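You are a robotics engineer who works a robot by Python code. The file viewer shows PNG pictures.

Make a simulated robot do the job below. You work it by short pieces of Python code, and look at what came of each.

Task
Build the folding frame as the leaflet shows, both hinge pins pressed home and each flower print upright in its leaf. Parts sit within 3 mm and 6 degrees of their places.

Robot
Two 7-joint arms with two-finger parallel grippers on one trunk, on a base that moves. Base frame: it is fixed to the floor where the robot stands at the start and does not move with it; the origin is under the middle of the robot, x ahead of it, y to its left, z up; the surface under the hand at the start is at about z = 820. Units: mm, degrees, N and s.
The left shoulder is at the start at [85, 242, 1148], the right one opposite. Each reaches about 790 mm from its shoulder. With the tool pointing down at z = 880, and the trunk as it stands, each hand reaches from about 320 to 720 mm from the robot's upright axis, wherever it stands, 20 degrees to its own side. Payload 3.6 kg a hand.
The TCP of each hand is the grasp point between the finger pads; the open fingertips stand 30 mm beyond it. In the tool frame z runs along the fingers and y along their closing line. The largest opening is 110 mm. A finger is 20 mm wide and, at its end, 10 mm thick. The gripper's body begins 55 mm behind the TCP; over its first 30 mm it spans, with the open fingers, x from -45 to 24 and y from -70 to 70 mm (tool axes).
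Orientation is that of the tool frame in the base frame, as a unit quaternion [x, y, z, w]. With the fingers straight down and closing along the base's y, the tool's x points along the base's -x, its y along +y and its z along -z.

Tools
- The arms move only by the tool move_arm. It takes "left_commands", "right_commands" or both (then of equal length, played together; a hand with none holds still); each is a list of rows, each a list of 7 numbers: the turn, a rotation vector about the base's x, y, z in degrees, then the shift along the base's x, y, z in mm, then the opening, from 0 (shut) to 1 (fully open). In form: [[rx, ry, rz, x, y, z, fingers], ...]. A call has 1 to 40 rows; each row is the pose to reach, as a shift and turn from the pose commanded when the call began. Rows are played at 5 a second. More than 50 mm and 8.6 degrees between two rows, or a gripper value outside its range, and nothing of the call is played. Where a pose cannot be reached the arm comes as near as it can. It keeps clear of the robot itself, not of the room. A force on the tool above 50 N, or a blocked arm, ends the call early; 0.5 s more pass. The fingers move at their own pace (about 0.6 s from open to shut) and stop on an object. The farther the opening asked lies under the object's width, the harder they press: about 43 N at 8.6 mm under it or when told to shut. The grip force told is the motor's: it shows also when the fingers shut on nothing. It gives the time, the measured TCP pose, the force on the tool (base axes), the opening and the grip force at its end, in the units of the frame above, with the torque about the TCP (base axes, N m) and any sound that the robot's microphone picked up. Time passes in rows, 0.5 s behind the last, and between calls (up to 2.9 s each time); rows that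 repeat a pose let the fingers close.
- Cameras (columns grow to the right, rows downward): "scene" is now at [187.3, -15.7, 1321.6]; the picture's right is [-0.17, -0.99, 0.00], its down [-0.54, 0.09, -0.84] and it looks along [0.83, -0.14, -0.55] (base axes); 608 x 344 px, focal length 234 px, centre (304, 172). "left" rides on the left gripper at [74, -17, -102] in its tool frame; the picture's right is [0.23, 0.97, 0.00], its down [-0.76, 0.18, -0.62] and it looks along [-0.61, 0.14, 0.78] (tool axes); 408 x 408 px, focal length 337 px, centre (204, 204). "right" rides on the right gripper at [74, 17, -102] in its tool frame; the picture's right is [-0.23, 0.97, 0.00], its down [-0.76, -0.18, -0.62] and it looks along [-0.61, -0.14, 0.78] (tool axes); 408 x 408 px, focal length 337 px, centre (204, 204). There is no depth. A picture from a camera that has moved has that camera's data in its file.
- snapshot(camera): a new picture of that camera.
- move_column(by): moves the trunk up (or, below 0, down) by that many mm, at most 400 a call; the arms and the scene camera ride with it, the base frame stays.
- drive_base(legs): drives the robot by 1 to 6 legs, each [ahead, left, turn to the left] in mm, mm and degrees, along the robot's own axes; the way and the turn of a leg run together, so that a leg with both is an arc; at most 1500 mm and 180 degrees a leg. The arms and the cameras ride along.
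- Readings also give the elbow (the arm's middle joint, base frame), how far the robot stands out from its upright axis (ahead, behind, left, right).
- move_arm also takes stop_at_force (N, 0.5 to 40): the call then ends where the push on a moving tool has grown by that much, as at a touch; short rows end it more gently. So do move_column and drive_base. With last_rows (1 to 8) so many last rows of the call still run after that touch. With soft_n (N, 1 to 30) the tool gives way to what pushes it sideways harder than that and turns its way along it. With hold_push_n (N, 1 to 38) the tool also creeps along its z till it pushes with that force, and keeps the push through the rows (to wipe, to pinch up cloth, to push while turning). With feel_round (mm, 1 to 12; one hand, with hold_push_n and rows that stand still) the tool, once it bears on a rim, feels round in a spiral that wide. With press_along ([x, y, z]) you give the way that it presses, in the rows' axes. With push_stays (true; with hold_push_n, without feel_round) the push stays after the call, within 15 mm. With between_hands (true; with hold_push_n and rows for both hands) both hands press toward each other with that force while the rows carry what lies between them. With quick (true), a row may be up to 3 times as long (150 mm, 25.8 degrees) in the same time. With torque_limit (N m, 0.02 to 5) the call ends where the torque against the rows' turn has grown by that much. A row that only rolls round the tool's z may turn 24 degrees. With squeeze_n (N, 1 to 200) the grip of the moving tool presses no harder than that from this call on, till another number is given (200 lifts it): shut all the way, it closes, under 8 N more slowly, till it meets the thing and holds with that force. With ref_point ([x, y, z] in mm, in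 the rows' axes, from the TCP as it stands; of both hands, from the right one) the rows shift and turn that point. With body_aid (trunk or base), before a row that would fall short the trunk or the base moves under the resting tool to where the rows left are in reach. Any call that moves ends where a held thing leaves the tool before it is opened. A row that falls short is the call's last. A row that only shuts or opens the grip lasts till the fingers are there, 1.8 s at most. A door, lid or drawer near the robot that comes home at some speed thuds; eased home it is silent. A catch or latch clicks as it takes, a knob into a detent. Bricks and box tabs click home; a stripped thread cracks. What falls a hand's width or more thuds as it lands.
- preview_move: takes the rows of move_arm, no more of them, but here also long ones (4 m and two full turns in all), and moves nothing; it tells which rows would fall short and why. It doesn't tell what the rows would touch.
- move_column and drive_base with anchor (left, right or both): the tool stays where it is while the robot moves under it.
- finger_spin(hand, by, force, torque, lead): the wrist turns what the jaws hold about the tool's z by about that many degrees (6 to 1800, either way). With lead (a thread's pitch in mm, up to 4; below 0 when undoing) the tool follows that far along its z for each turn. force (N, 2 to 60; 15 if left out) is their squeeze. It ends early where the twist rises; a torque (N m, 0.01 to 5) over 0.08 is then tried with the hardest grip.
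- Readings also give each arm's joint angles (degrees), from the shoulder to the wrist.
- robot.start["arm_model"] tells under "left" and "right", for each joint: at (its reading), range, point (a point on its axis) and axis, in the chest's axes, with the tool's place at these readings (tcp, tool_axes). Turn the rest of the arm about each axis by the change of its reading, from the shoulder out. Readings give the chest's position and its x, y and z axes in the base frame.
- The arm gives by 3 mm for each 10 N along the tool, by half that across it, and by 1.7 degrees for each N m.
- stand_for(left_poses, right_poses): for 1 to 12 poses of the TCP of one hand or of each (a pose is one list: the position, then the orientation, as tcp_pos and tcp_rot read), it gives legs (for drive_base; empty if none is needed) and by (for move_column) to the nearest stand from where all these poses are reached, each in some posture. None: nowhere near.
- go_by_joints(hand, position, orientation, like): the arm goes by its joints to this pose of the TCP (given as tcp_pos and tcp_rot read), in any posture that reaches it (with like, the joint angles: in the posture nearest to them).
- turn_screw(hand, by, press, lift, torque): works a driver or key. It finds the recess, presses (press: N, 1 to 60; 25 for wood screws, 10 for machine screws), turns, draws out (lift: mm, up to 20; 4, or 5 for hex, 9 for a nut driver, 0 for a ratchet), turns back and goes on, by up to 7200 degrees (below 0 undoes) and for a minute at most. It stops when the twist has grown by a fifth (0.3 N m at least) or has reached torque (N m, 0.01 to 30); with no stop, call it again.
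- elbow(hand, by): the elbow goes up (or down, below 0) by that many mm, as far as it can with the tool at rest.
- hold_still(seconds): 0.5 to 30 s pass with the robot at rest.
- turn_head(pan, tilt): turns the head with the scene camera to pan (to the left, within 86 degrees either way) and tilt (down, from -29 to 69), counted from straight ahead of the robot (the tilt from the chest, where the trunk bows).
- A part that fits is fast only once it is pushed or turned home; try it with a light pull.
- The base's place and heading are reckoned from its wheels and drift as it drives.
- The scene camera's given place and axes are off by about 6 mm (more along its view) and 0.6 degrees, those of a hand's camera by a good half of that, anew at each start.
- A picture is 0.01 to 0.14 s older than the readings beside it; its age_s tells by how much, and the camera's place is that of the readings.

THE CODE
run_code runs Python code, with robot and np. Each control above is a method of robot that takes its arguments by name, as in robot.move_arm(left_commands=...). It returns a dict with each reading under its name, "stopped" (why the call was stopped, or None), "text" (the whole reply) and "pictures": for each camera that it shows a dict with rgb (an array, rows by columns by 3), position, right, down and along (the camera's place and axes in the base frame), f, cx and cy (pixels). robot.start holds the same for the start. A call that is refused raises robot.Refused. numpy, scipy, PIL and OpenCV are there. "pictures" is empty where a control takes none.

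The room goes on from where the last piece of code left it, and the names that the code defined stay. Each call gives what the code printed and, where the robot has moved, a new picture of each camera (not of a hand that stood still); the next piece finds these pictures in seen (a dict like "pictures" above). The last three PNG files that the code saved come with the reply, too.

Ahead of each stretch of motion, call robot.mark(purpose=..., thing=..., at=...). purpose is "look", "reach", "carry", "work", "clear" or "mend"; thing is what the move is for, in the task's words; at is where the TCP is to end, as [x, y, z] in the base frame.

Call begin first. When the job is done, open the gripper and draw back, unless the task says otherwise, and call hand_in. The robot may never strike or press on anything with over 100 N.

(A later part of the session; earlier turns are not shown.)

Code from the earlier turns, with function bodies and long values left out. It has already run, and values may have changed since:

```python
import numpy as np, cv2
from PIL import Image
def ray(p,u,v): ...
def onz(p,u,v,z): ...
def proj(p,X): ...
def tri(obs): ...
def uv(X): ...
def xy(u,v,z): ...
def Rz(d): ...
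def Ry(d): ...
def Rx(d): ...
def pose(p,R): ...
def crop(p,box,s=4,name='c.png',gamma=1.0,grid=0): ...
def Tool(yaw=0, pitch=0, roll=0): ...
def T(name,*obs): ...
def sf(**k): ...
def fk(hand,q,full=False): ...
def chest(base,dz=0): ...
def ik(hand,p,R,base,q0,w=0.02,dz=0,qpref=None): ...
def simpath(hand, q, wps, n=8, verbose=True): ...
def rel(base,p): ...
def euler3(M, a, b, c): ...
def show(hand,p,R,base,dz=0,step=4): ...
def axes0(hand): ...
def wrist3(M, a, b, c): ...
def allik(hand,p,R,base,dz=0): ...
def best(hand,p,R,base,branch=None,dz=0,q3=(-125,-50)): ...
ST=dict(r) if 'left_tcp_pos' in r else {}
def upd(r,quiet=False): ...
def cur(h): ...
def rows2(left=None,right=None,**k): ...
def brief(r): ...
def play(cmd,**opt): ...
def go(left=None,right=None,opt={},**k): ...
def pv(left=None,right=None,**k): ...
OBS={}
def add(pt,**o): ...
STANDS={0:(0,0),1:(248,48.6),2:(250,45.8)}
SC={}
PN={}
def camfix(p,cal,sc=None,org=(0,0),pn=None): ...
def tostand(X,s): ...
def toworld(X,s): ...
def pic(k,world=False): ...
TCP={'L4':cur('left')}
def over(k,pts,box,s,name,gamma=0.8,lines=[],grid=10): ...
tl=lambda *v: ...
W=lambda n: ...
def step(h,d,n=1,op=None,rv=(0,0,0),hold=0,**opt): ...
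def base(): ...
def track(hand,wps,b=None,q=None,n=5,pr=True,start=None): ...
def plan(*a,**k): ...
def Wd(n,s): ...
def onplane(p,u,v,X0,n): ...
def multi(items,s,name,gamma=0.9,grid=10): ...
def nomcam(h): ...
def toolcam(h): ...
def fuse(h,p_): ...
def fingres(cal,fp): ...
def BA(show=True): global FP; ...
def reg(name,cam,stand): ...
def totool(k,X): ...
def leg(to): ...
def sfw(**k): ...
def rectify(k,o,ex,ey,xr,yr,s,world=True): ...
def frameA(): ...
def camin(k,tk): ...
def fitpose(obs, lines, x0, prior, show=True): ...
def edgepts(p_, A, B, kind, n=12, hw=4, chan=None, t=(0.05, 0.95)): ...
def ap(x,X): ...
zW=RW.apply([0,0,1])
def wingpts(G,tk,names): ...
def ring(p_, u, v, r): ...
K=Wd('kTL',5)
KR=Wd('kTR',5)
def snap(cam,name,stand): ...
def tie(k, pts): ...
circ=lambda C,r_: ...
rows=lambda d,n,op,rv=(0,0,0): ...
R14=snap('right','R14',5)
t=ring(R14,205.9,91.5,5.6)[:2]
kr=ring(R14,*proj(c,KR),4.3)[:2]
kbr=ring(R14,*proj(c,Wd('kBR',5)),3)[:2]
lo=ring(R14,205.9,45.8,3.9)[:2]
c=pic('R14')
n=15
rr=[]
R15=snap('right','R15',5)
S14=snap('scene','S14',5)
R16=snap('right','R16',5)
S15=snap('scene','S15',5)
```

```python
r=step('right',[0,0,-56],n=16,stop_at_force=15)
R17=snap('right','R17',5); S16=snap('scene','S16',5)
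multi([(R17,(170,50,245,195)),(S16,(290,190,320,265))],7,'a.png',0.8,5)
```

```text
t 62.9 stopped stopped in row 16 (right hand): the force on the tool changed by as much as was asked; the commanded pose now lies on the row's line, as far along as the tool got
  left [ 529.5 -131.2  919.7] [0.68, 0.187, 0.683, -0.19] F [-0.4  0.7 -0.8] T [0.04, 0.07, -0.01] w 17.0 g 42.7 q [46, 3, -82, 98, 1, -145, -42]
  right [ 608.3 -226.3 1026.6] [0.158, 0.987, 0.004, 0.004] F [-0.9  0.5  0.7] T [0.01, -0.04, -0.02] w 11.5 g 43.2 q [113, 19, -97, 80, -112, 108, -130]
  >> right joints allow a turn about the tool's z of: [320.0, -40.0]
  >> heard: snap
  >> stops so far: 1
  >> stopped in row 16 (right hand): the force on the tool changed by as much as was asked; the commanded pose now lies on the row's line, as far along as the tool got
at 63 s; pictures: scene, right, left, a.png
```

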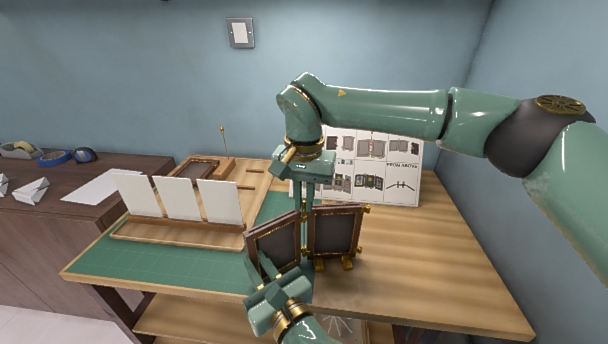

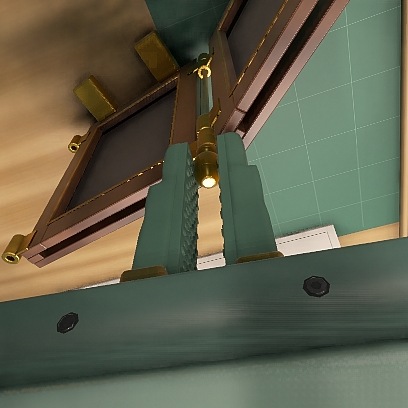

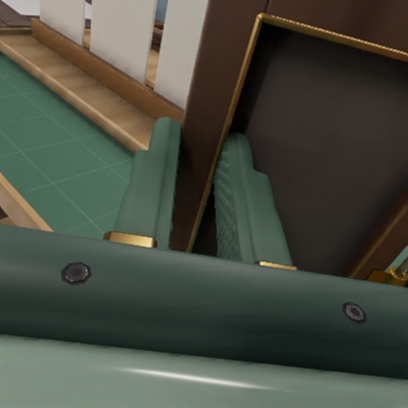

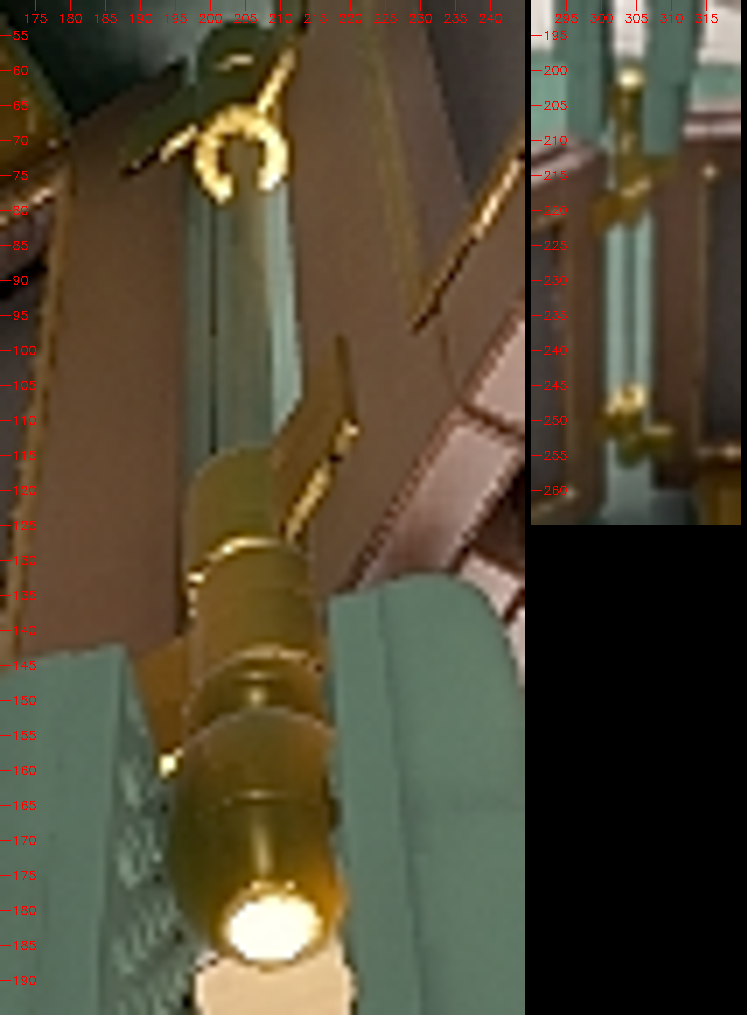

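```python
r=step('right',[0,0,2.5],n=2,hold=1)
R18=snap('right','R18',5)
multi([(R17,(180,105,235,195)),(R18,(180,105,235,195))],9,'a.png',0.8,5)
```

```text
t 63.5 stopped None
  left [ 529.7 -131.1  919.6] [0.681, 0.187, 0.682, -0.188] F [ 0.4 -0.2 -0.7] T [0.03, 0.06, -0.05] w 17.0 g 43.1 q [46, 3, -82, 98, 1, -145, -42]
  right [ 609.9 -226.5 1026.9] [0.158, 0.987, 0.001, 0.003] F [-0.6  1.3 -2.1] T [0.12, 0.04, 0.03] w 11.5 g 43.0 q [114, 19, -97, 80, -112, 108, -131]
  >> right joints allow a turn about the tool's z of: [320.0, -40.0]
  >> stops so far: 1
at 64 s; pictures: scene, left, a.png
```

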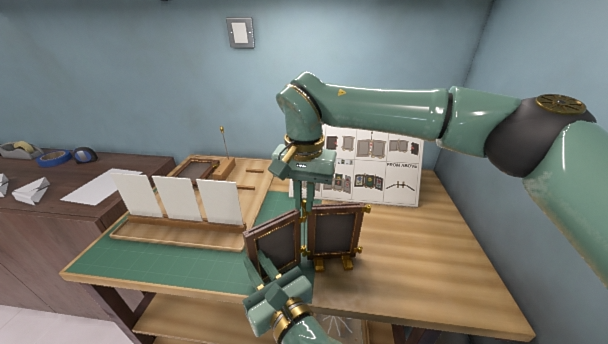

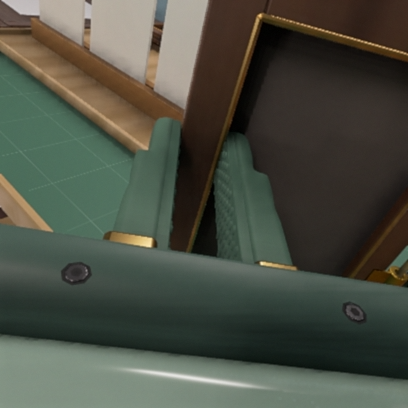

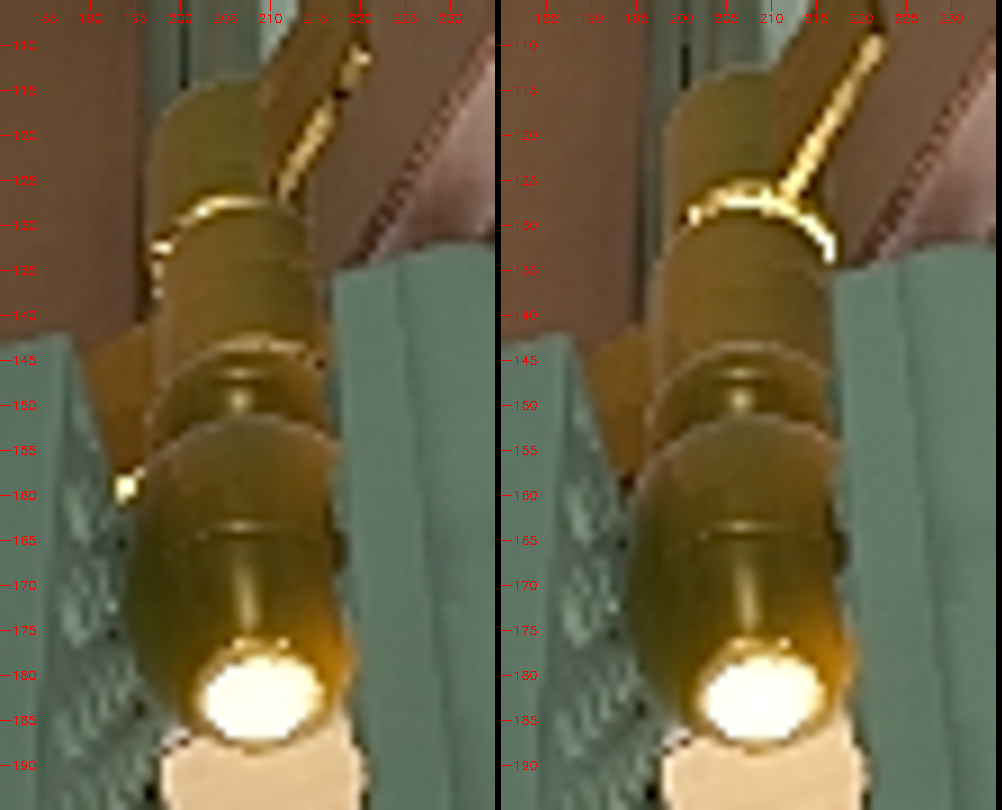

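```python
robot.mark(purpose="clear",thing="hinge pin",at=[609,-227,1110])
pr,Rr=cur('right'); pl,Rl=cur('left')
rr=[[0,0,0,0,0,-2,0.0],[0,0,0,0,0,-2,0.33],[0,0,0,0,0,-2,0.33],[0,0,0,0,0,10,0.33],[0,0,0,0,0,35,0.33],[0,0,0,-3,-5,65,0.33],[0,0,0,-8,-12,90,0.33]]
bk=lambda d,up:[0,0,0,*map(float,(-d*zW)[:2]),up,0.33]
ll=[[0,0,0,0,0,0,0.0],[0,0,0,0,0,0,0.0],bk(0.5,0),bk(1,0),bk(8,0),bk(22,1),bk(32,4)]
print(robot.preview_move(left_commands=ll,right_commands=rr)['text'])
r=play(dict(left_commands=ll,right_commands=rr))
```

```text
every row is in reach
t 65.8 stopped None
  left [ 504.1 -147.5  922. ] [0.681, 0.186, 0.683, -0.189] F [-0.5  0.2  0.8] T [0.01, -0.01, 0.02] w 36.2 g 0.1 q [42, 0, -81, 99, -5, -146, -45]
  right [ 600.  -240.4 1118. ] [0.158, 0.987, 0.002, 0.003] F [ 0.2  0.  -1. ] T [0.03, -0.02, 0.0] w 36.5 g 0.0 q [124, 19, -97, 77, -108, 117, -138]
  >> left joints allow a turn about the tool's z of: [140.0, -160.0]
  >> right joints allow a turn about the tool's z of: [330.0, -30.0]
  >> stops so far: 1
at 66 s; pictures: scene, right, left
```

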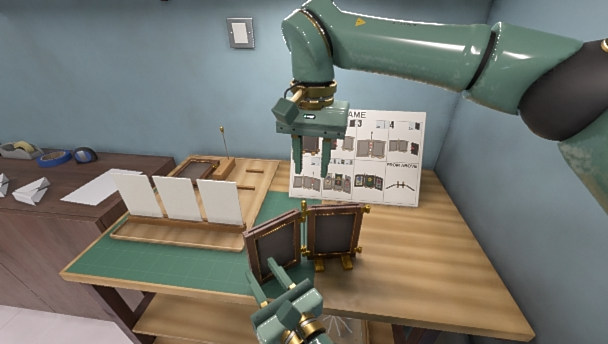

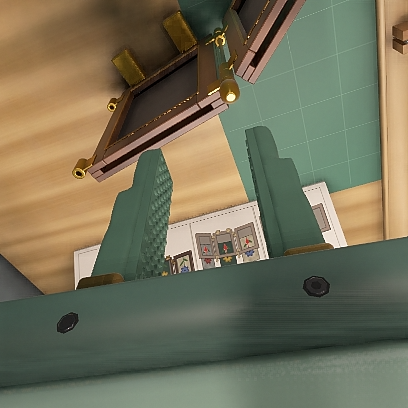

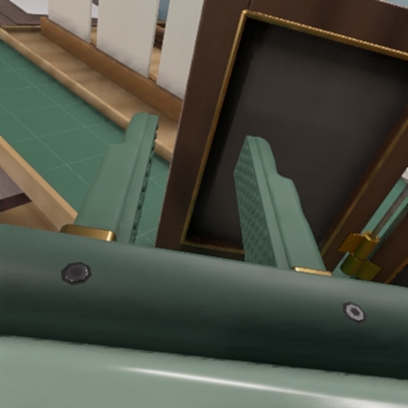

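```python
R19=reg('R19','right',5); S17=reg('S17','scene',5)
b=base(); h=b[2]
wl=[([488,-115,975],Tool(19,90,180),0.36),(rel(b,[540,140,1090]),Tool(h+6,80,165),0.36),(rel(b,[590,200,1125]),Tool(h+16,55,105),0.36),(rel(b,[570,230,1135]),Tool(h+18,20,40),0.4),(rel(b,[545,235,1135]),Tool(h+8,0,0),0.4)]
wr=[(rel(b,[500,-230,1150]),Tool(h-30),1.0)]
track('left',wl); track('right',wr)
c=rows2(wl,wr); print(len(c['left_commands']),robot.preview_move(**c)['text'])
for hh,uu,vv in [(35,240,250),(30,240,290)]:
    bb=(*xy(uu,vv,0)[:2],hh); print(np.round(bb),[ (round(m),q.round(0).tolist()) for m,q,e in [best('right',xy(u_,412,z),Tool(-12),bb,1) for u_,z in ((895,1000),(945,874),(940,1040))] if q is not None])
for hh,uu,vv in [(-70,240,250),(-60,240,200),(-70,240,290),(-80,240,290)]:
    bb=(*xy(uu,vv,0)[:2],hh); print(np.round(bb),[ (round(m),q.round(0).tolist()) for m,q,e in [best('left',xy(1032,253,z),Tool(-25),bb,-1) for z in (1075,1015)] if q is not None])
```

```text
q [  41.   11.  -79.  122.  -12. -132.  -65.] jump 5 margin 20 el [277.  97. 885.]
   q [  53.   23.  -47.  132.   23. -118.  -75.] jump 9 margin 11 el [321. 168. 946.]
   q [  59.   -9.  -10.  114.   32. -143.  -39.] jump 9 margin 14 el [369.  17. 967.]
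   q [ 110.   39.  -74.   93.  129. -133.   78.] jump 87 margin 2 el [ 353.  245. 1202.]
   q [ 119.   38.  -87.   81.  154. -136.  105.] jump 6 margin 10 el [ 348.  239. 1236.]
   q [ 137.   41. -107.   92. -103.  119. -142.] jump 5 margin 30 el [ 384. -598. 1293.]
33 left hand would fall short: row 22, 23, 24, 25, 26, 27, 28, 29, 30, 31, 32, 33 (row 22: joint 2, 6 at its end (1 is at the shoulder); short by 2.0 mm and 3.0 degrees; another posture of the arm reaches the last pose; with body_aid the robot looks for a place from which the rows are in reach)
[287. 194.  35.] [(32, [119.0, 51.0, -112.0, 79.0, -109.0, 103.0, -140.0]), (28, [104.0, 45.0, -115.0, 61.0, -101.0, 85.0, -144.0]), (19, [126.0, 44.0, -123.0, 63.0, -100.0, 104.0, -153.0])]
[295. 233.  30.] [(31, [121.0, 48.0, -116.0, 80.0, -105.0, 100.0, -141.0]), (26, [106.0, 42.0, -119.0, 61.0, -97.0, 82.0, -146.0]), (17, [125.0, 42.0, -121.0, 64.0, -101.0, 104.0, -155.0])]
[287. 194. -70.] [(28, [123.0, 77.0, -95.0, 56.0, 135.0, -136.0, 74.0]), (36, [93.0, 80.0, -67.0, 60.0, 127.0, -128.0, 70.0])]
[277. 145. -60.] [(29, [117.0, 66.0, -91.0, 49.0, 135.0, -133.0, 67.0]), (37, [102.0, 69.0, -79.0, 54.0, 127.0, -125.0, 64.0])]
[295. 233. -70.] [(28, [122.0, 72.0, -97.0, 53.0, 136.0, -133.0, 74.0]), (36, [95.0, 75.0, -70.0, 58.0, 126.0, -128.0, 72.0])]
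[295. 233. -80.] [(16, [154.0, 88.0, -120.0, 59.0, 135.0, -144.0, 80.0]), (36, [129.0, 92.0, -105.0, 63.0, 128.0, -127.0, 71.0])]
at 66 s; pictures: scene
```

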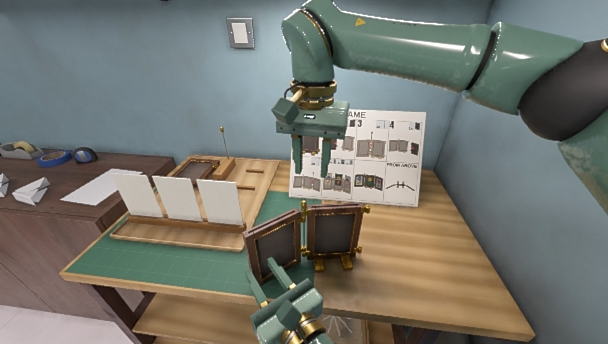

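```python
def jsweep(hand,q0,q1,b=None,extra=None,n=8):
    c,CR=chest(b or base()); pts=np.array([[0,0,30],[0,70,-55],[0,-70,-55],[100,0,-102],[-45,0,-70]],float)
    if extra is not None: pts=np.vstack([pts,extra])
    for t in np.linspace(0,1,n+1):
        P_,RR,J=fk(hand,np.array(q0)*(1-t)+np.array(q1)*t,True); X=(pts@RR.T+P_)@CR.T+c; Xu=np.array([uv(x) for x in X])
        print('  tcp',(CR@P_+c).round(0),'z',(CR@RR[:,2]).round(2).tolist(),'uvz',Xu.min(0).round(0),Xu.max(0).round(0),'el',(CR@J[3]+c).round(0))
wl=[([490,-118,970],Tool(20,90,180),0.36),(rel(b,[500,130,1070]),Tool(h+3,88,178),0.36)]
q0=track('left',wl)
pL=rel(b,[545,235,1135]); RL=Tool(h+8); m,q1,e=best('left',pL,RL,b,-1); print(m,q1)
jsweep('left',q0,[125,38,-98,81,152,-126,98])
c=rows2(wl,wr); print(len(c['left_commands']),robot.preview_move(**c)['text'])
```

```text
q [  42.   11.  -79.  120.  -12. -133.  -63.] jump 4 margin 19 el [278.  92. 885.]
   q [  62.   34.  -70.  139.   17. -121.  -67.] jump 6 margin 5 el [321. 221. 988.]
10.551274261468222 [ 125.7   37.9  -97.    81.3  153.4 -126.8   97.1]
  tcp [ 540.  -26. 1070.] z [0.99, 0.14, -0.03] uvz [ 440.    3. 1028.] [ 561.  135. 1174.] el [321. 221. 988.]
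  tcp [ 572.  -22. 1038.] z [0.96, 0.16, -0.23] uvz [ 483.   17. 1012.] [ 591.  139. 1155.] el [ 339.  224. 1019.]
  tcp [ 596.   -6. 1013.] z [0.88, 0.23, -0.42] uvz [ 499.   49. 1001.] [ 608.  145. 1135.] el [ 353.  227. 1051.]
  tcp [ 610.   19. 1001.] z [0.75, 0.3, -0.58] uvz [503.  78. 983.] [ 612.  181. 1119.] el [ 362.  230. 1085.]
  tcp [ 614.   46. 1000.] z [0.59, 0.36, -0.72] uvz [507. 100. 979.] [ 620.  212. 1110.] el [ 367.  232. 1120.]
  tcp [ 611.   69. 1013.] z [0.41, 0.38, -0.83] uvz [486. 130. 988.] [ 614.  224. 1113.] el [ 367.  234. 1155.]
  tcp [ 603.   84. 1038.] z [0.24, 0.32, -0.92] uvz [ 464.  131. 1011.] [ 601.  247. 1132.] el [ 363.  236. 1190.]
  tcp [ 591.   91. 1075.] z [0.09, 0.2, -0.98] uvz [ 454.  133. 1046.] [ 600.  269. 1170.] el [ 354.  237. 1223.]
  tcp [ 578.   89. 1125.] z [-0.01, 0.01, -1.0] uvz [ 459.  146. 1095.] [ 587.  270. 1227.] el [ 341.  238. 1255.]
8 every row is in reach
at 66 s; pictures: scene
```

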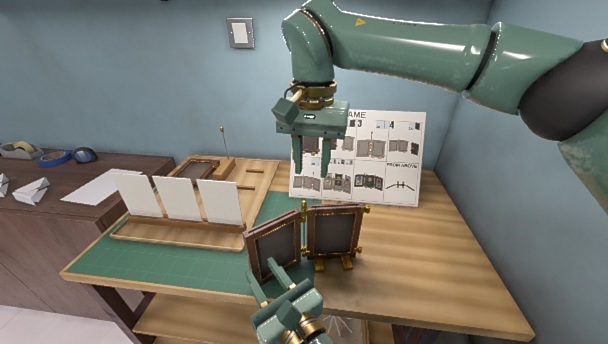

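```python
robot.mark(purpose="clear",thing="left leaf",at=pL.round().tolist())
wl=[([490,-118,975],Tool(20,90,180),0.36),(rel(b,[530,150,1090]),Tool(h+5,84,172),0.36)]
r=go(wl,wr,mm=36)
try:
    r=upd(robot.go_by_joints(hand='left',position=pL.tolist(),orientation=RL.as_quat().tolist(),like=[125,38,-97,81,152,-126,97]),True); brief(r)
except robot.Refused as e: print('refused',e)
```

```text
t 68.2 stopped None
  left [ 566.8   -1.9 1090.4] [0.734, 0.12, 0.669, -0.014] F [ 0.5  0.4 -0.1] T [0.0, 0.0, 0.01] w 40.4 g 0.0 q [63, 34, -60, 136, 26, -120, -66]
  right [ 573.  -383.9 1150.8] [0.215, 0.977, -0.003, 0.0] F [ 0.2 -0.3  0.5] T [0.01, -0.03, -0.01] w 110.0 g 0.0 q [134, 42, -102, 92, -108, 124, -143]
  >> left joints allow a turn about the tool's z of: [180.0, -170.0]
  >> right joints allow a turn about the tool's z of: [340.0, -30.0]
  >> stops so far: 1
t 71.3 stopped None
  left [ 574.6   83.  1135.2] [-0.116, 0.993, -0.001, 0.0] F [0.4 0.1 0.6] T [-0.01, -0.04, 0.01] w 40.4 g 0.0 q [128, 38, -100, 82, 154, -125, 96]
  right [ 573.2 -383.5 1150.7] [0.215, 0.977, -0.003, 0.0] F [-0.3  0.8 -0.5] T [0.0, 0.0, -0.01] w 110.0 g 0.1 q [134, 41, -102, 92, -108, 124, -144]
  >> stops so far: 1
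at 71 s; pictures: scene, right, left
```

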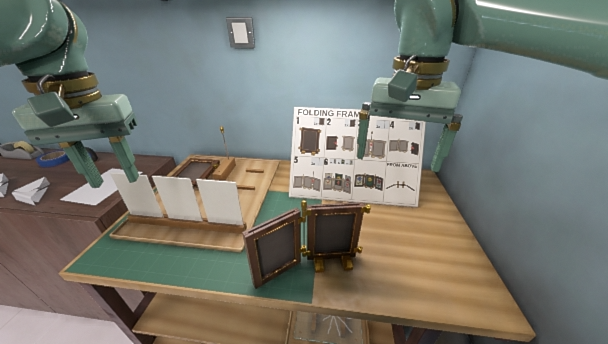

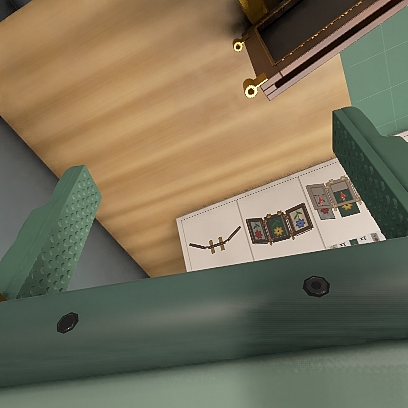

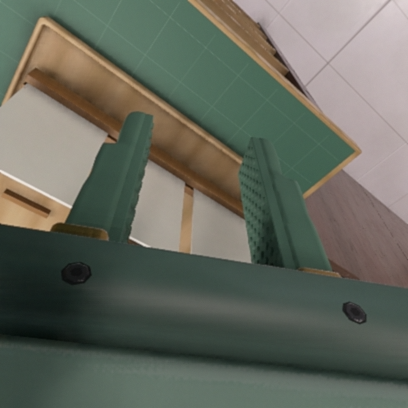

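```python
R20=reg('R20','right',5); S18=reg('S18','scene',5); L13=reg('L13','left',5)
robot.mark(purpose="reach",thing="right leaf",at=xy(945,415,875).round().tolist())
r=upd(robot.drive_base(legs=[leg((287,194,35))]),True); brief(r); print(base())
```

```text
t 77.3 stopped None
  left [ 602.   702.9 1134.1] [-0.364, 0.931, 0.0, 0.001] F [0.2 0.  1. ] T [-0.02, 0.01, 0.05] w 40.4 g 0.0 q [128, 38, -100, 82, 154, -125, 95]
  right [ 832.7  296.6 1151. ] [-0.044, 0.999, -0.003, 0.003] F [-0.4  0.2  0.5] T [0.03, -0.01, -0.01] w 110.0 g 0.0 q [134, 42, -102, 92, -108, 124, -144]
  >> stops so far: 1
(288.0, 197.8, 35.0)
at 77 s; pictures: scene, right, left
```

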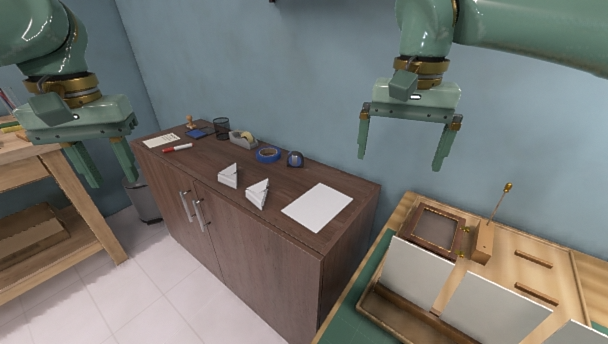

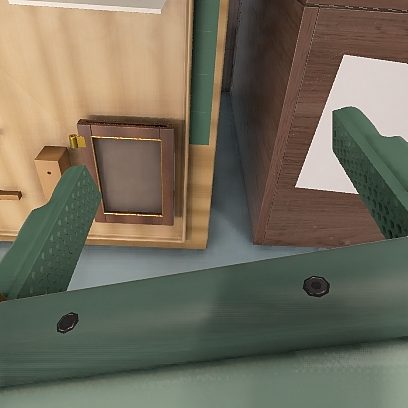

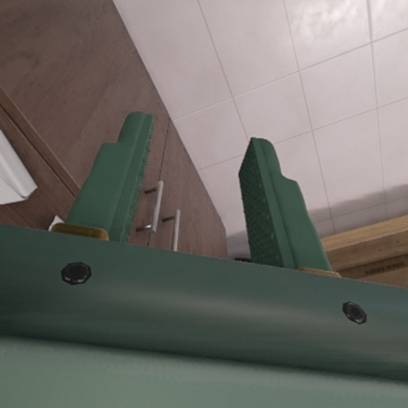

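```python
STANDS[6]=base()[:2]; SC[6]=SC[5].copy()
R21=reg('R21','right',6); S19=reg('S19','scene',6)
multi([(R21,(30,110,190,235))],8,'a.png',0.8)
multi([(S19,(385,175,535,275))],8,'b.png',0.8)
multi([(R20,(225,30,290,110)),(S18,(238,192,380,295))],7,'c.png',0.8)
```

```text
at 77 s; pictures: a.png, b.png, c.png
```

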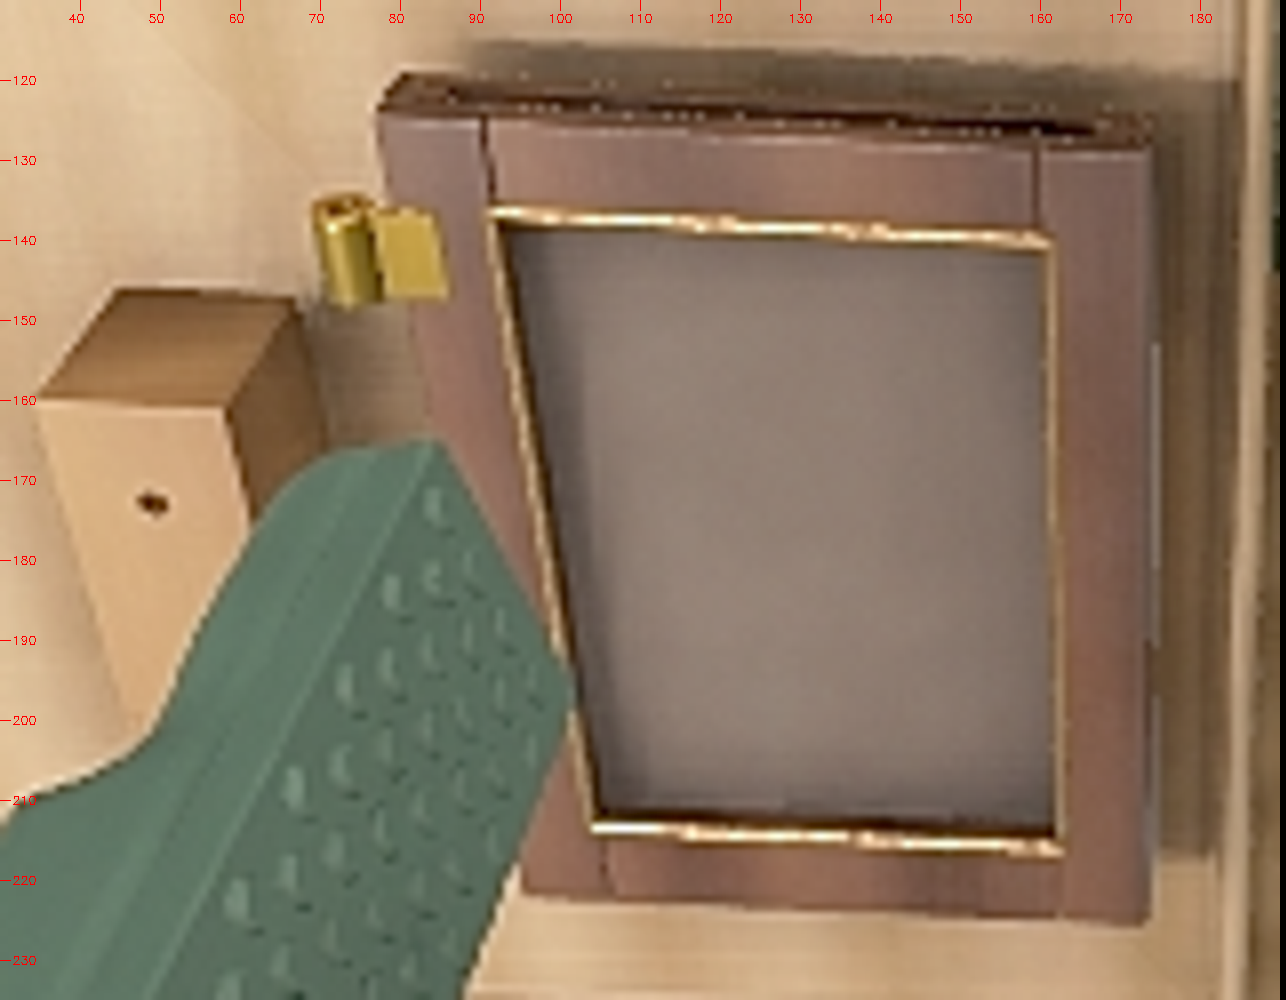

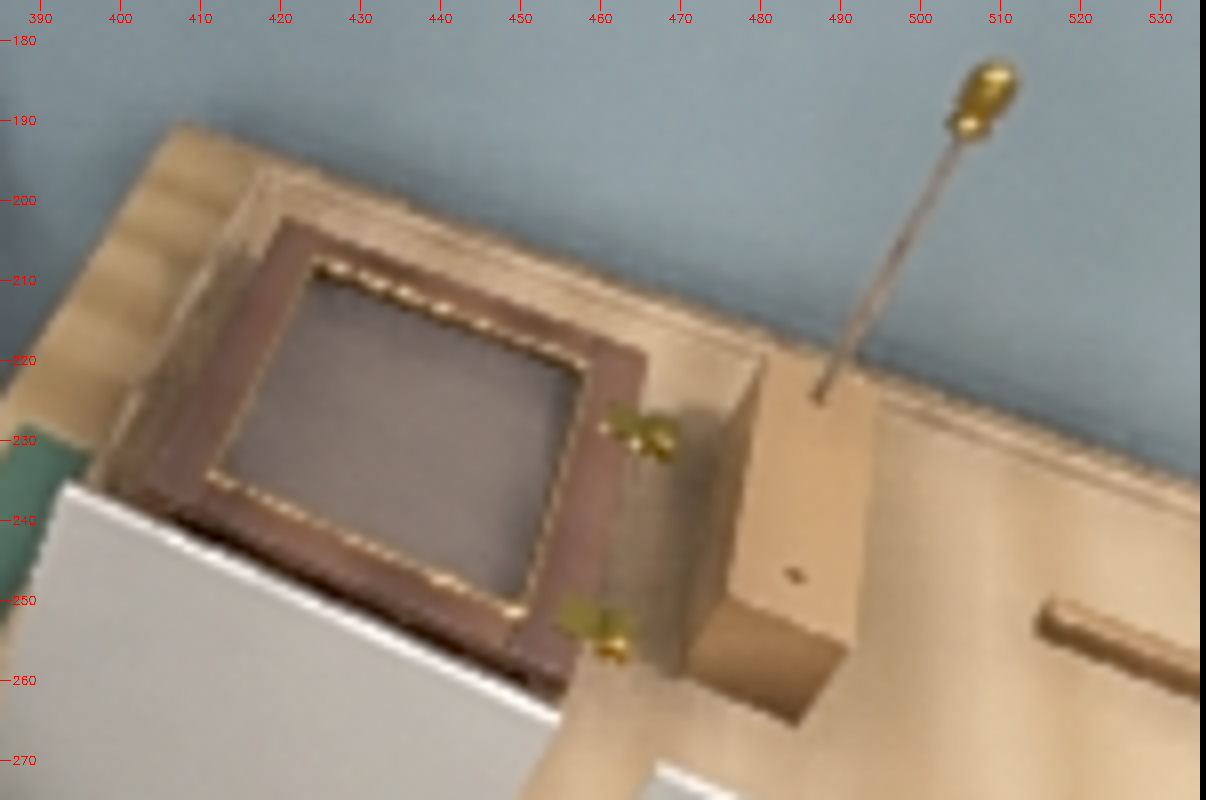

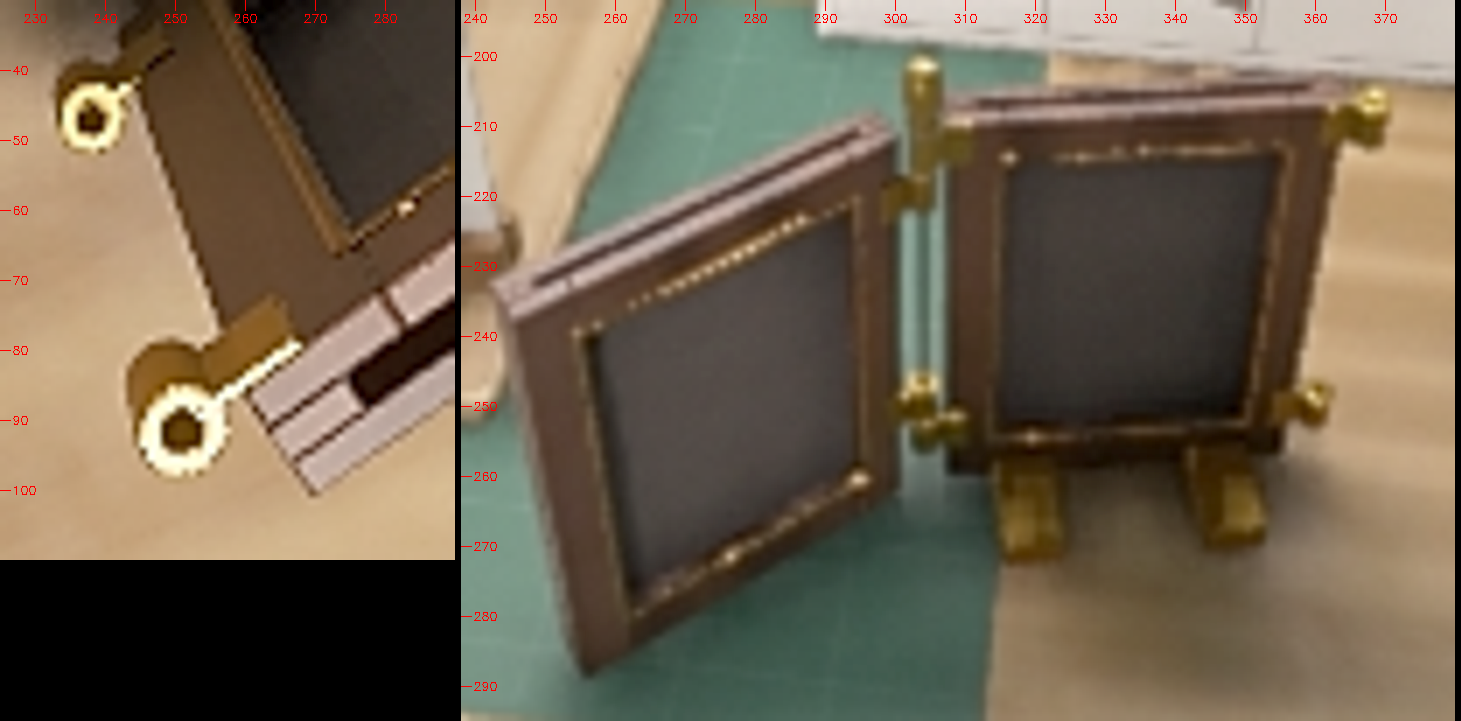

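```python
add('B_nh',R21=(77,124),S19=(457,257.8)); add('B_no',R21=(174,128.8)); add('B_fh',R21=(95,221.8),S19=(466,219)); add('B_fo',R21=(173.7,225.7),S19=(420.5,201.8))
add('Bw_nh',R21=(91.5,136.5),S19=(449.8,251.7)); add('Bw_no',R21=(161.3,140.2),S19=(411.3,234.3)); add('Bw_fh',R21=(104.5,213.4),S19=(458.5,220.7)); add('Bw_fo',R21=(162.3,216.2),S19=(424.5,207.8))
add('p1b',R21=(49.1,172.9),S19=(484.4,246.9)); add('p2b',S19=(487.3,225.2)); add('p2h',S19=(508.3,186.6)); add('cL_L',S19=(393,235.6)); add('cL_R',S19=(455,264.8)); add('cM_L',S19=(467.2,270.8))
OBS['B_nh'].pop('S4')
BA()
for n in ('B_no','B_nh','B_fo','B_fh','Bw_no','Bw_fo','p2b','p2h','p2t'): print(n,Wd(n,6),uv(Wd(n,6)))
d=Wd('B_fo',6)+Wd('B_fh',6)-Wd('B_no',6)-Wd('B_nh',6); yawB=np.degrees(np.arctan2(d[1],d[0])); print(yawB)
RB=Tool(yawB); GB=Wd('B_no',6)+Rz(yawB).apply([72,-9,0]); GB[2]=875; print(GB,uv(GB))
wr=[(GB+Rz(yawB).apply([-45,0,125]),Tool(yawB+3),0.8),(GB+[0,0,55],RB,0.35),(GB+[0,0,17],RB,0.35,25)]
track('right',wr); pv(right=wr)
```

```text
cost 207.1 dof 365 FP [ 9.8  1.1 30.2]
scene [-0.78, -3.64, -5.43, 0.26, 0.0, -0.04] +- [0.69, 0.99, 0.79, 0.09, 0.07, 0.07]
left [0.83, 2.32, 3.07, -0.09, 0.57, 0.05] +- [0.29, 0.49, 0.74, 0.1, 0.1, 0.08]
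right [-1.13, -1.75, -3.53, -0.07, -0.11, 0.25] +- [0.27, 0.48, 0.75, 0.08, 0.09, 0.07]
{0: [0.0, 0.0, 0.0], 1: [-1.04, -1.8, 0.24], 2: [-0.43, -0.43, 0.37], 3: [-2.01, -1.98, -0.27], 4: [-3.07, 1.19, -0.07], 5: [-2.7, 1.93, -0.11], 6: [-2.33, -2.07, -0.19]}
  big S19 B_nh [-1.   2.2]
  big S8 lfTR [ 0.2 -1.3]
B_no [943.3 238.5 853.8] [872.3 430.9 853.8]
B_nh [918.5 117.9 854. ] [873.3 307.8 854. ]
B_fo [1109.7  204.1  853.8] [1042.3  432.2  853.8]
B_fh [1083.6   82.8  853.9] [1042.2  308.2  853.9]
Bw_no [956.8 219.2 854.8] [889.6 414.9 854.8]
Bw_fo [1086.   191.3  855. ] [1021.8  414.7  855. ]
p2b [1064.9   39.9  867.3] [1032.9  262.2  867.3]
p2h [1064.8   42.9  994.9] [1032.2  265.2  994.9]
p2t [1065.    43.2 1003.7] [1032.3  265.5 1003.7]
-11.825180735694484
[1011.9  214.9  875. ] [944.4 422.3 875. ]
   q [ 118.   50. -111.   77. -109.  103. -144.] jump 5 margin 28 el [ 798.  -10. 1207.]
   q [ 106.   46. -107.   62. -110.   96. -147.] jump 4 margin 25 el [ 807.   15. 1163.]
   q [ 101.   45. -105.   61. -110.   92. -146.] jump 1 margin 25 el [ 807.   19. 1142.]
{'right_commands': 12} every row is in reach
at 77 s; pictures: scene
```

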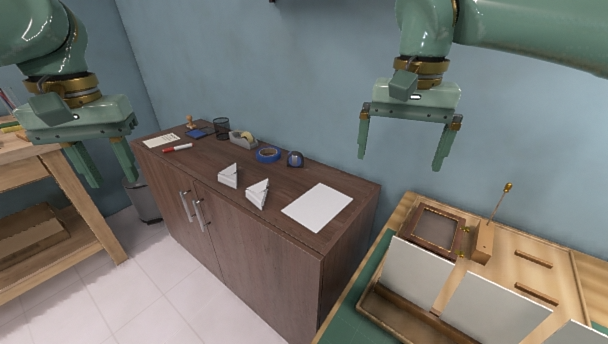

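```python
robot.mark(purpose="reach",thing="right leaf",at=GB.round().tolist())
r=go(right=wr)
R22=snap('right','R22',6)
p,R=TCP['R22']; w=ST['right_gripper_width']/2+1.1
over('R22',[Wd('Bw_no',6),Wd('Bw_fo',6)]+[p+R.apply([x,y,30]) for x in(-9.8,9.8) for y in (-w,w)],(0,0,308,300),4,'a.png',lines=[[Wd(n,6) for n in('B_no','B_fo','B_fh','B_nh')]],grid=20)
```

```text
t 80.0 stopped None
  left [ 601.8  702.7 1134.3] [-0.364, 0.931, 0.0, 0.001] F [-0.2  1.   0.3] T [-0.02, 0.0, 0.03] w 40.4 g 0.0 q [128, 38, -100, 82, 154, -125, 95]
  right [1011.8  214.5  893.1] [0.102, 0.995, 0.001, 0.0] F [-0.8  0.4 -0.3] T [0.0, -0.01, -0.02] w 38.5 g 0.1 q [101, 46, -105, 62, -110, 92, -145]
  >> right joints allow a turn about the tool's z of: [330.0, -20.0]
  >> stops so far: 1
at 80 s; pictures: scene, right, a.png
```

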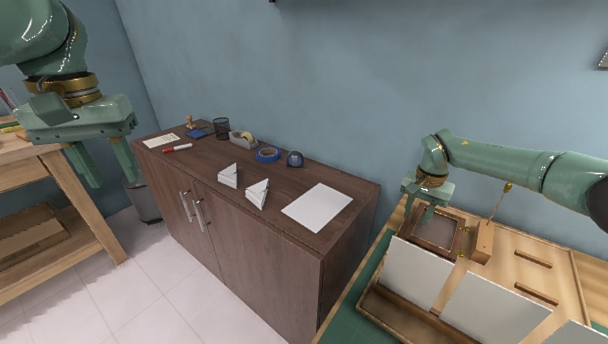

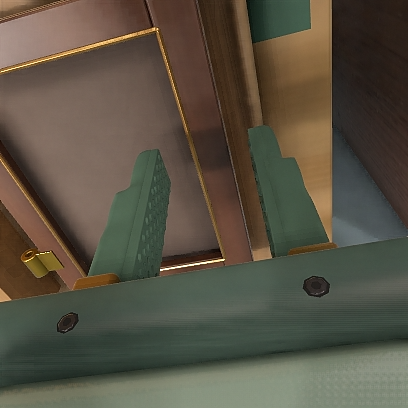

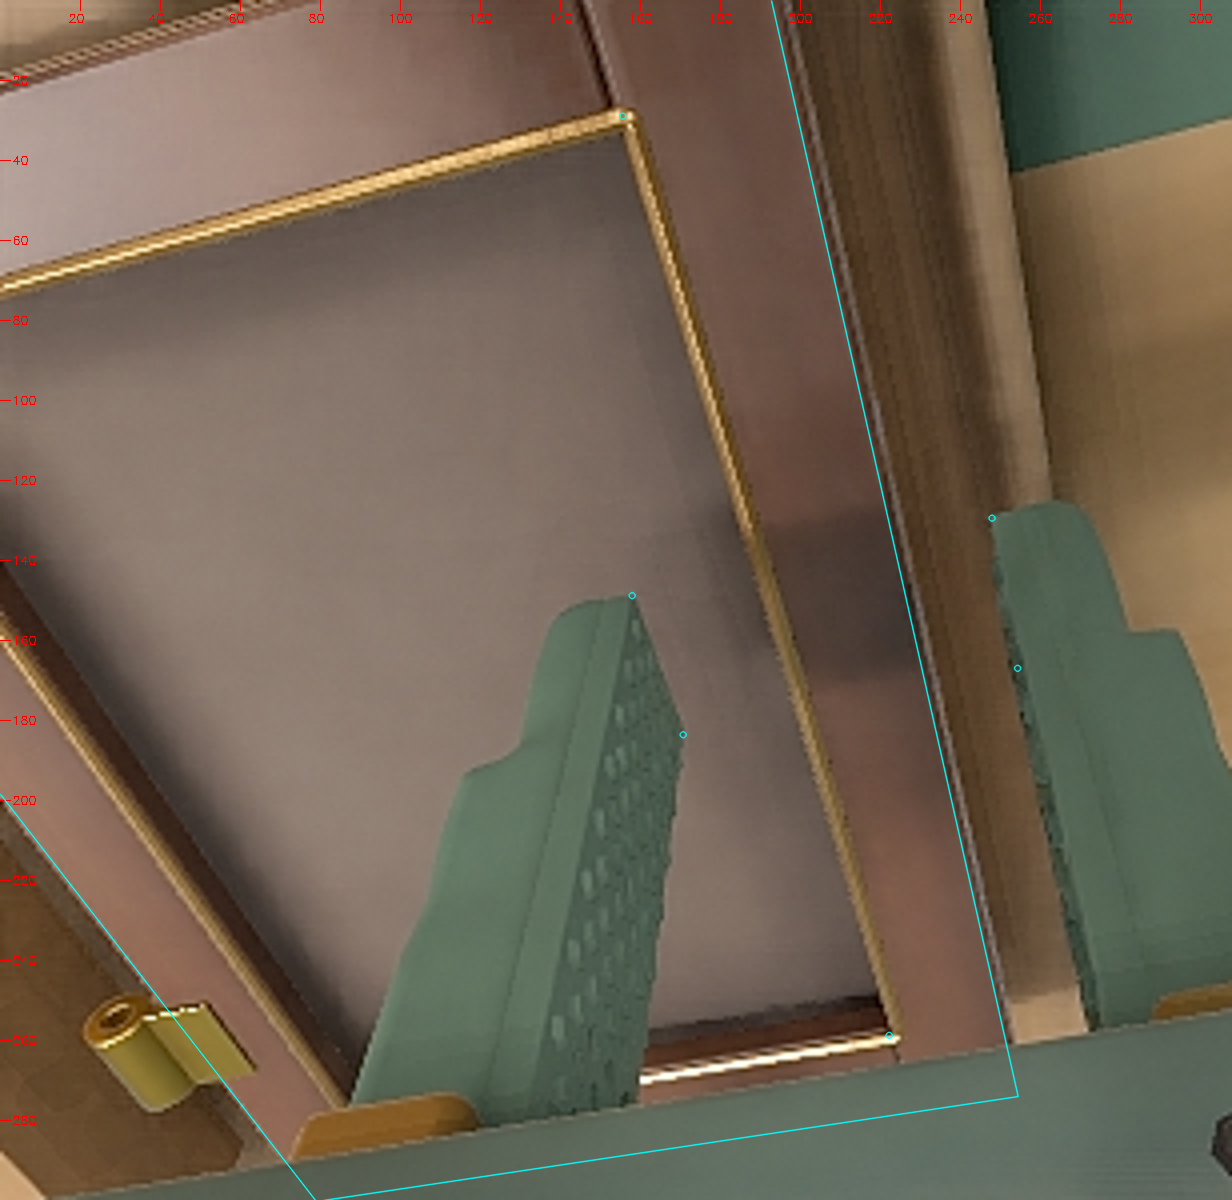

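```python
r=step('right',[0,0.4,-23],n=7,stop_at_force=3)
if r['stopped'] and 870<cur('right')[0][2]<880:
    R23=snap('right','R23',6)
    r=step('right',[0,0,0.4],n=1,op=0.0,hold=2)
    R24=snap('right','R24',6)
```

```text
t 82.0 stopped stopped in row 7 (right hand): the force on the tool changed by as much as was asked; the commanded pose now lies on the row's line, as far along as the tool got
  left [ 601.6  702.7 1134.3] [-0.364, 0.931, 0.0, 0.001] F [-0.4 -0.6  0.9] T [0.0, -0.02, -0.01] w 40.4 g 0.1 q [128, 38, -100, 82, 154, -125, 95]
  right [1010.9  215.   872.7] [0.102, 0.995, 0.001, 0.0] F [1.3 0.1 0.1] T [0.0, 0.01, 0.02] w 38.5 g 0.1 q [99, 45, -105, 61, -110, 90, -145]
  >> right joints allow a turn about the tool's z of: [330.0, -20.0]
  >> stops so far: 1
  >> stopped in row 7 (right hand): the force on the tool changed by as much as was asked; the commanded pose now lies on the row's line, as far along as the tool got
t 83.2 stopped None
  left [ 601.7  702.7 1134.3] [-0.364, 0.931, 0.0, 0.001] F [0.6 1.6 0.6] T [0.02, 0.0, 0.04] w 40.4 g 0.0 q [128, 38, -100, 82, 154, -125, 95]
  right [1011.3  215.3  872.6] [0.102, 0.995, 0.001, 0.0] F [0.3 0.4 1.8] T [0.0, -0.02, 0.01] w 17.3 g 42.8 q [99, 45, -105, 61, -110, 90, -145]
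  >> right joints allow a turn about the tool's z of: [330.0, -20.0]
  >> stops so far: 1
at 83 s; pictures: scene, right
```

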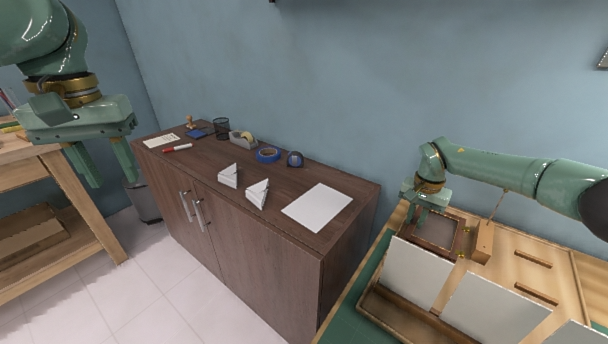

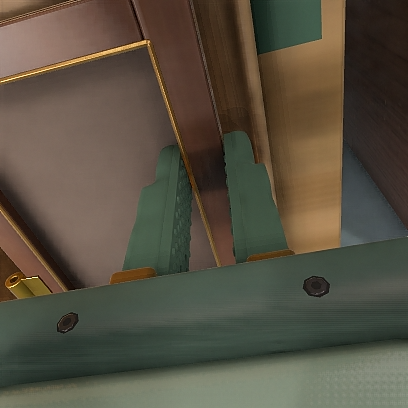

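```python
robot.mark(purpose="carry",thing="right leaf",at=[532,-463,919])
p,R=cur('right'); b=base(); h=b[2]
wr=[(p+[0,0,12],R,0,10),(p+[-3,1,165],R,0,36),(rel(b,[570,-225,1115]),Tool(h-38),0)]
track('right',wr)
r=go(right=wr)
R25=snap('right','R25',6)
Image.fromarray(np.hstack([R24['rgb'],R25['rgb']])).save('a.png')
```

```text
q [ 100.   45. -105.   61. -110.   91. -146.] jump 1 margin 26 el [ 807.   20. 1138.]
   q [ 120.   45. -111.   62. -110.  110. -154.] jump 4 margin 18 el [ 799.   16. 1219.]
   q [ 125.   34. -101.   75. -113.  121. -142.] jump 5 margin 21 el [ 789.   71. 1257.]
t 86.2 stopped None
  left [ 602.   702.6 1134.2] [-0.364, 0.931, 0.0, 0.001] F [0.3 0.5 1. ] T [0.0, 0.0, -0.01] w 40.4 g 0.1 q [128, 38, -100, 82, 154, -125, 95]
  right [ 884.5  340.8 1116.3] [0.03, 1.0, 0.001, -0.002] F [ 0.8 -0.6 -1.2] T [0.06, -0.01, 0.01] w 17.3 g 42.9 q [127, 33, -104, 75, -109, 119, -141]
  >> right joints allow a turn about the tool's z of: [340.0, -30.0]
  >> stops so far: 1
at 86 s; pictures: scene, right, a.png
```

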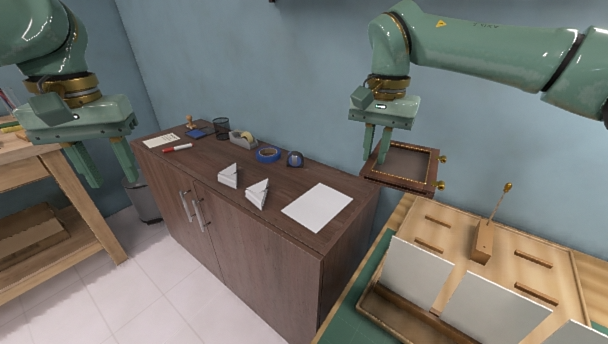

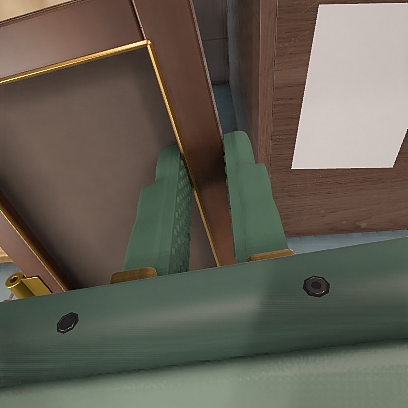

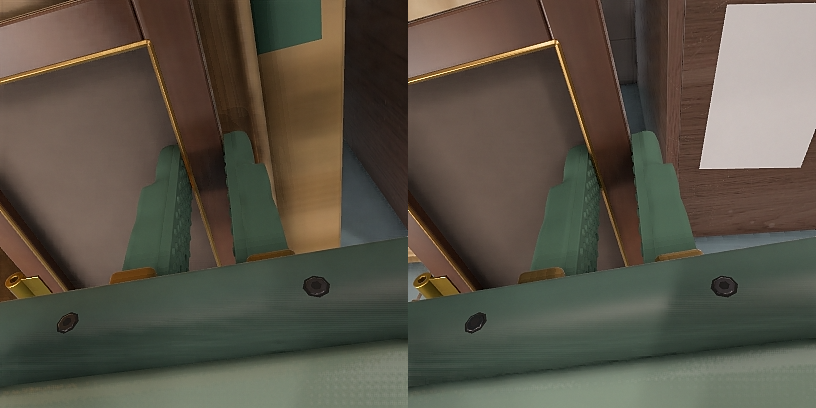

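```python
robot.mark(purpose="reach",thing="hinge pin",at=[1065,40,1016])
r=upd(robot.drive_base(legs=[leg((277,145,-62))]),True); brief(r); print(base(),uv(np.array([*base()[:2],0])))
```

```text
t 90.6 stopped None
  left [ 734.8 -234.4 1135.8] [0.462, 0.887, 0.0, -0.001] F [-0.1 -0.1  0.4] T [-0.01, -0.02, -0.02] w 40.4 g 0.0 q [128, 38, -100, 82, 154, -125, 95]
  right [ 338.4 -464.8 1116.1] [0.773, 0.634, 0.002, -0.001] F [-0.3 -0.3 -0.4] T [0.02, -0.05, -0.01] w 17.3 g 42.8 q [127, 33, -104, 76, -109, 119, -141]
  >> stops so far: 1
(277.8, 143.5, -63.1) [241.5 198.5   0. ]
at 91 s; pictures: scene, right, left
```

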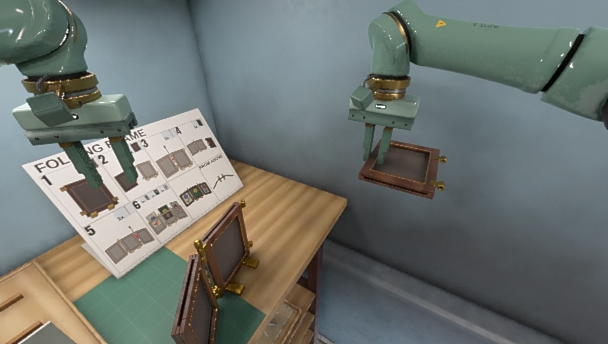

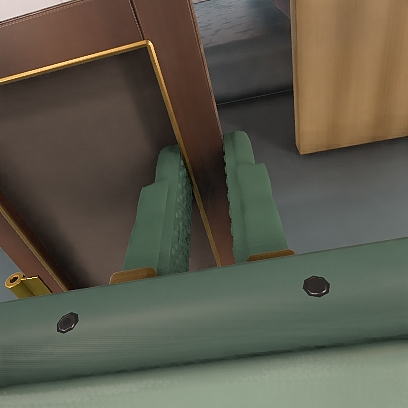

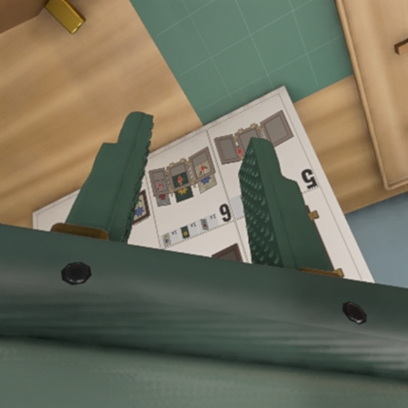

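```python
STANDS[7]=base()[:2]; SC[7]=SC[6].copy()
L14=reg('L14','left',7); S20=reg('S20','scene',7)
multi([(L14,(270,75,300,100)),(L14,(20,200,50,225)),(S20,(103,265,133,290)),(S20,(230,175,260,200)),(S20,(10,150,40,175))],9,'a.png',0.8,5)
b=base(); h=b[2]
pR=rel(b,[620,-150,1115]); RR_=Tool(h-6,90,180)
m,q1,e=best('right',pR,RR_,b,-1); print(m,q1)
WINGB=np.array([[x,y,z] for x in(73,-96) for y in (9,-130) for z in (20,35)],float)
jsweep('right',ST['right_joint angles'],[110,36,-105,117,40,-108,-35],extra=WINGB,n=10)
```

```text
27.533993843762048 [ 118.6   32.4 -117.9  116.5   36.7 -103.1  -35.2]
  tcp [ 336. -464. 1117.] z [0.0, 0.0, -1.0] uvz [ 295. -481. 1082.] [ 496. -284. 1220.] el [  83. -331. 1266.]
  tcp [ 392. -452. 1102.] z [0.25, 0.01, -0.97] uvz [ 351. -463. 1032.] [ 532. -266. 1204.] el [  82. -334. 1258.]
  tcp [ 450. -429. 1102.] z [0.51, 0.06, -0.86] uvz [ 420. -418.  994.] [ 564. -243. 1202.] el [  82. -337. 1250.]
  tcp [ 500. -405. 1119.] z [0.75, 0.1, -0.66] uvz [ 486. -379.  978.] [ 612. -192. 1216.] el [  82. -339. 1242.]
  tcp [ 536. -392. 1147.] z [0.91, 0.09, -0.41] uvz [ 513. -352.  986.] [ 645. -143. 1239.] el [  82. -342. 1234.]
  tcp [ 554. -395. 1176.] z [0.99, -0.01, -0.16] uvz [ 523. -340. 1013.] [ 663. -123. 1263.] el [  81. -344. 1226.]
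  tcp [ 553. -415. 1193.] z [0.98, -0.21, 0.03] uvz [ 523. -351. 1047.] [ 667. -140. 1278.] el [  81. -346. 1218.]
  tcp [ 535. -442. 1192.] z [0.89, -0.45, 0.11] uvz [ 513. -372. 1072.] [ 689. -186. 1278.] el [  80. -347. 1210.]
  tcp [ 502. -467. 1173.] z [0.72, -0.68, 0.09] uvz [ 494. -383. 1080.] [ 694. -247. 1263.] el [  79. -349. 1202.]
  tcp [ 459. -481. 1146.] z [0.52, -0.86, 0.02] uvz [ 462. -411. 1050.] [ 678. -286. 1243.] el [  79. -350. 1194.]
  tcp [ 412. -480. 1120.] z [0.29, -0.95, -0.05] uvz [ 416. -426. 1022.] [ 643. -301. 1223.] el [  78. -351. 1186.]
at 91 s; pictures: a.png
```

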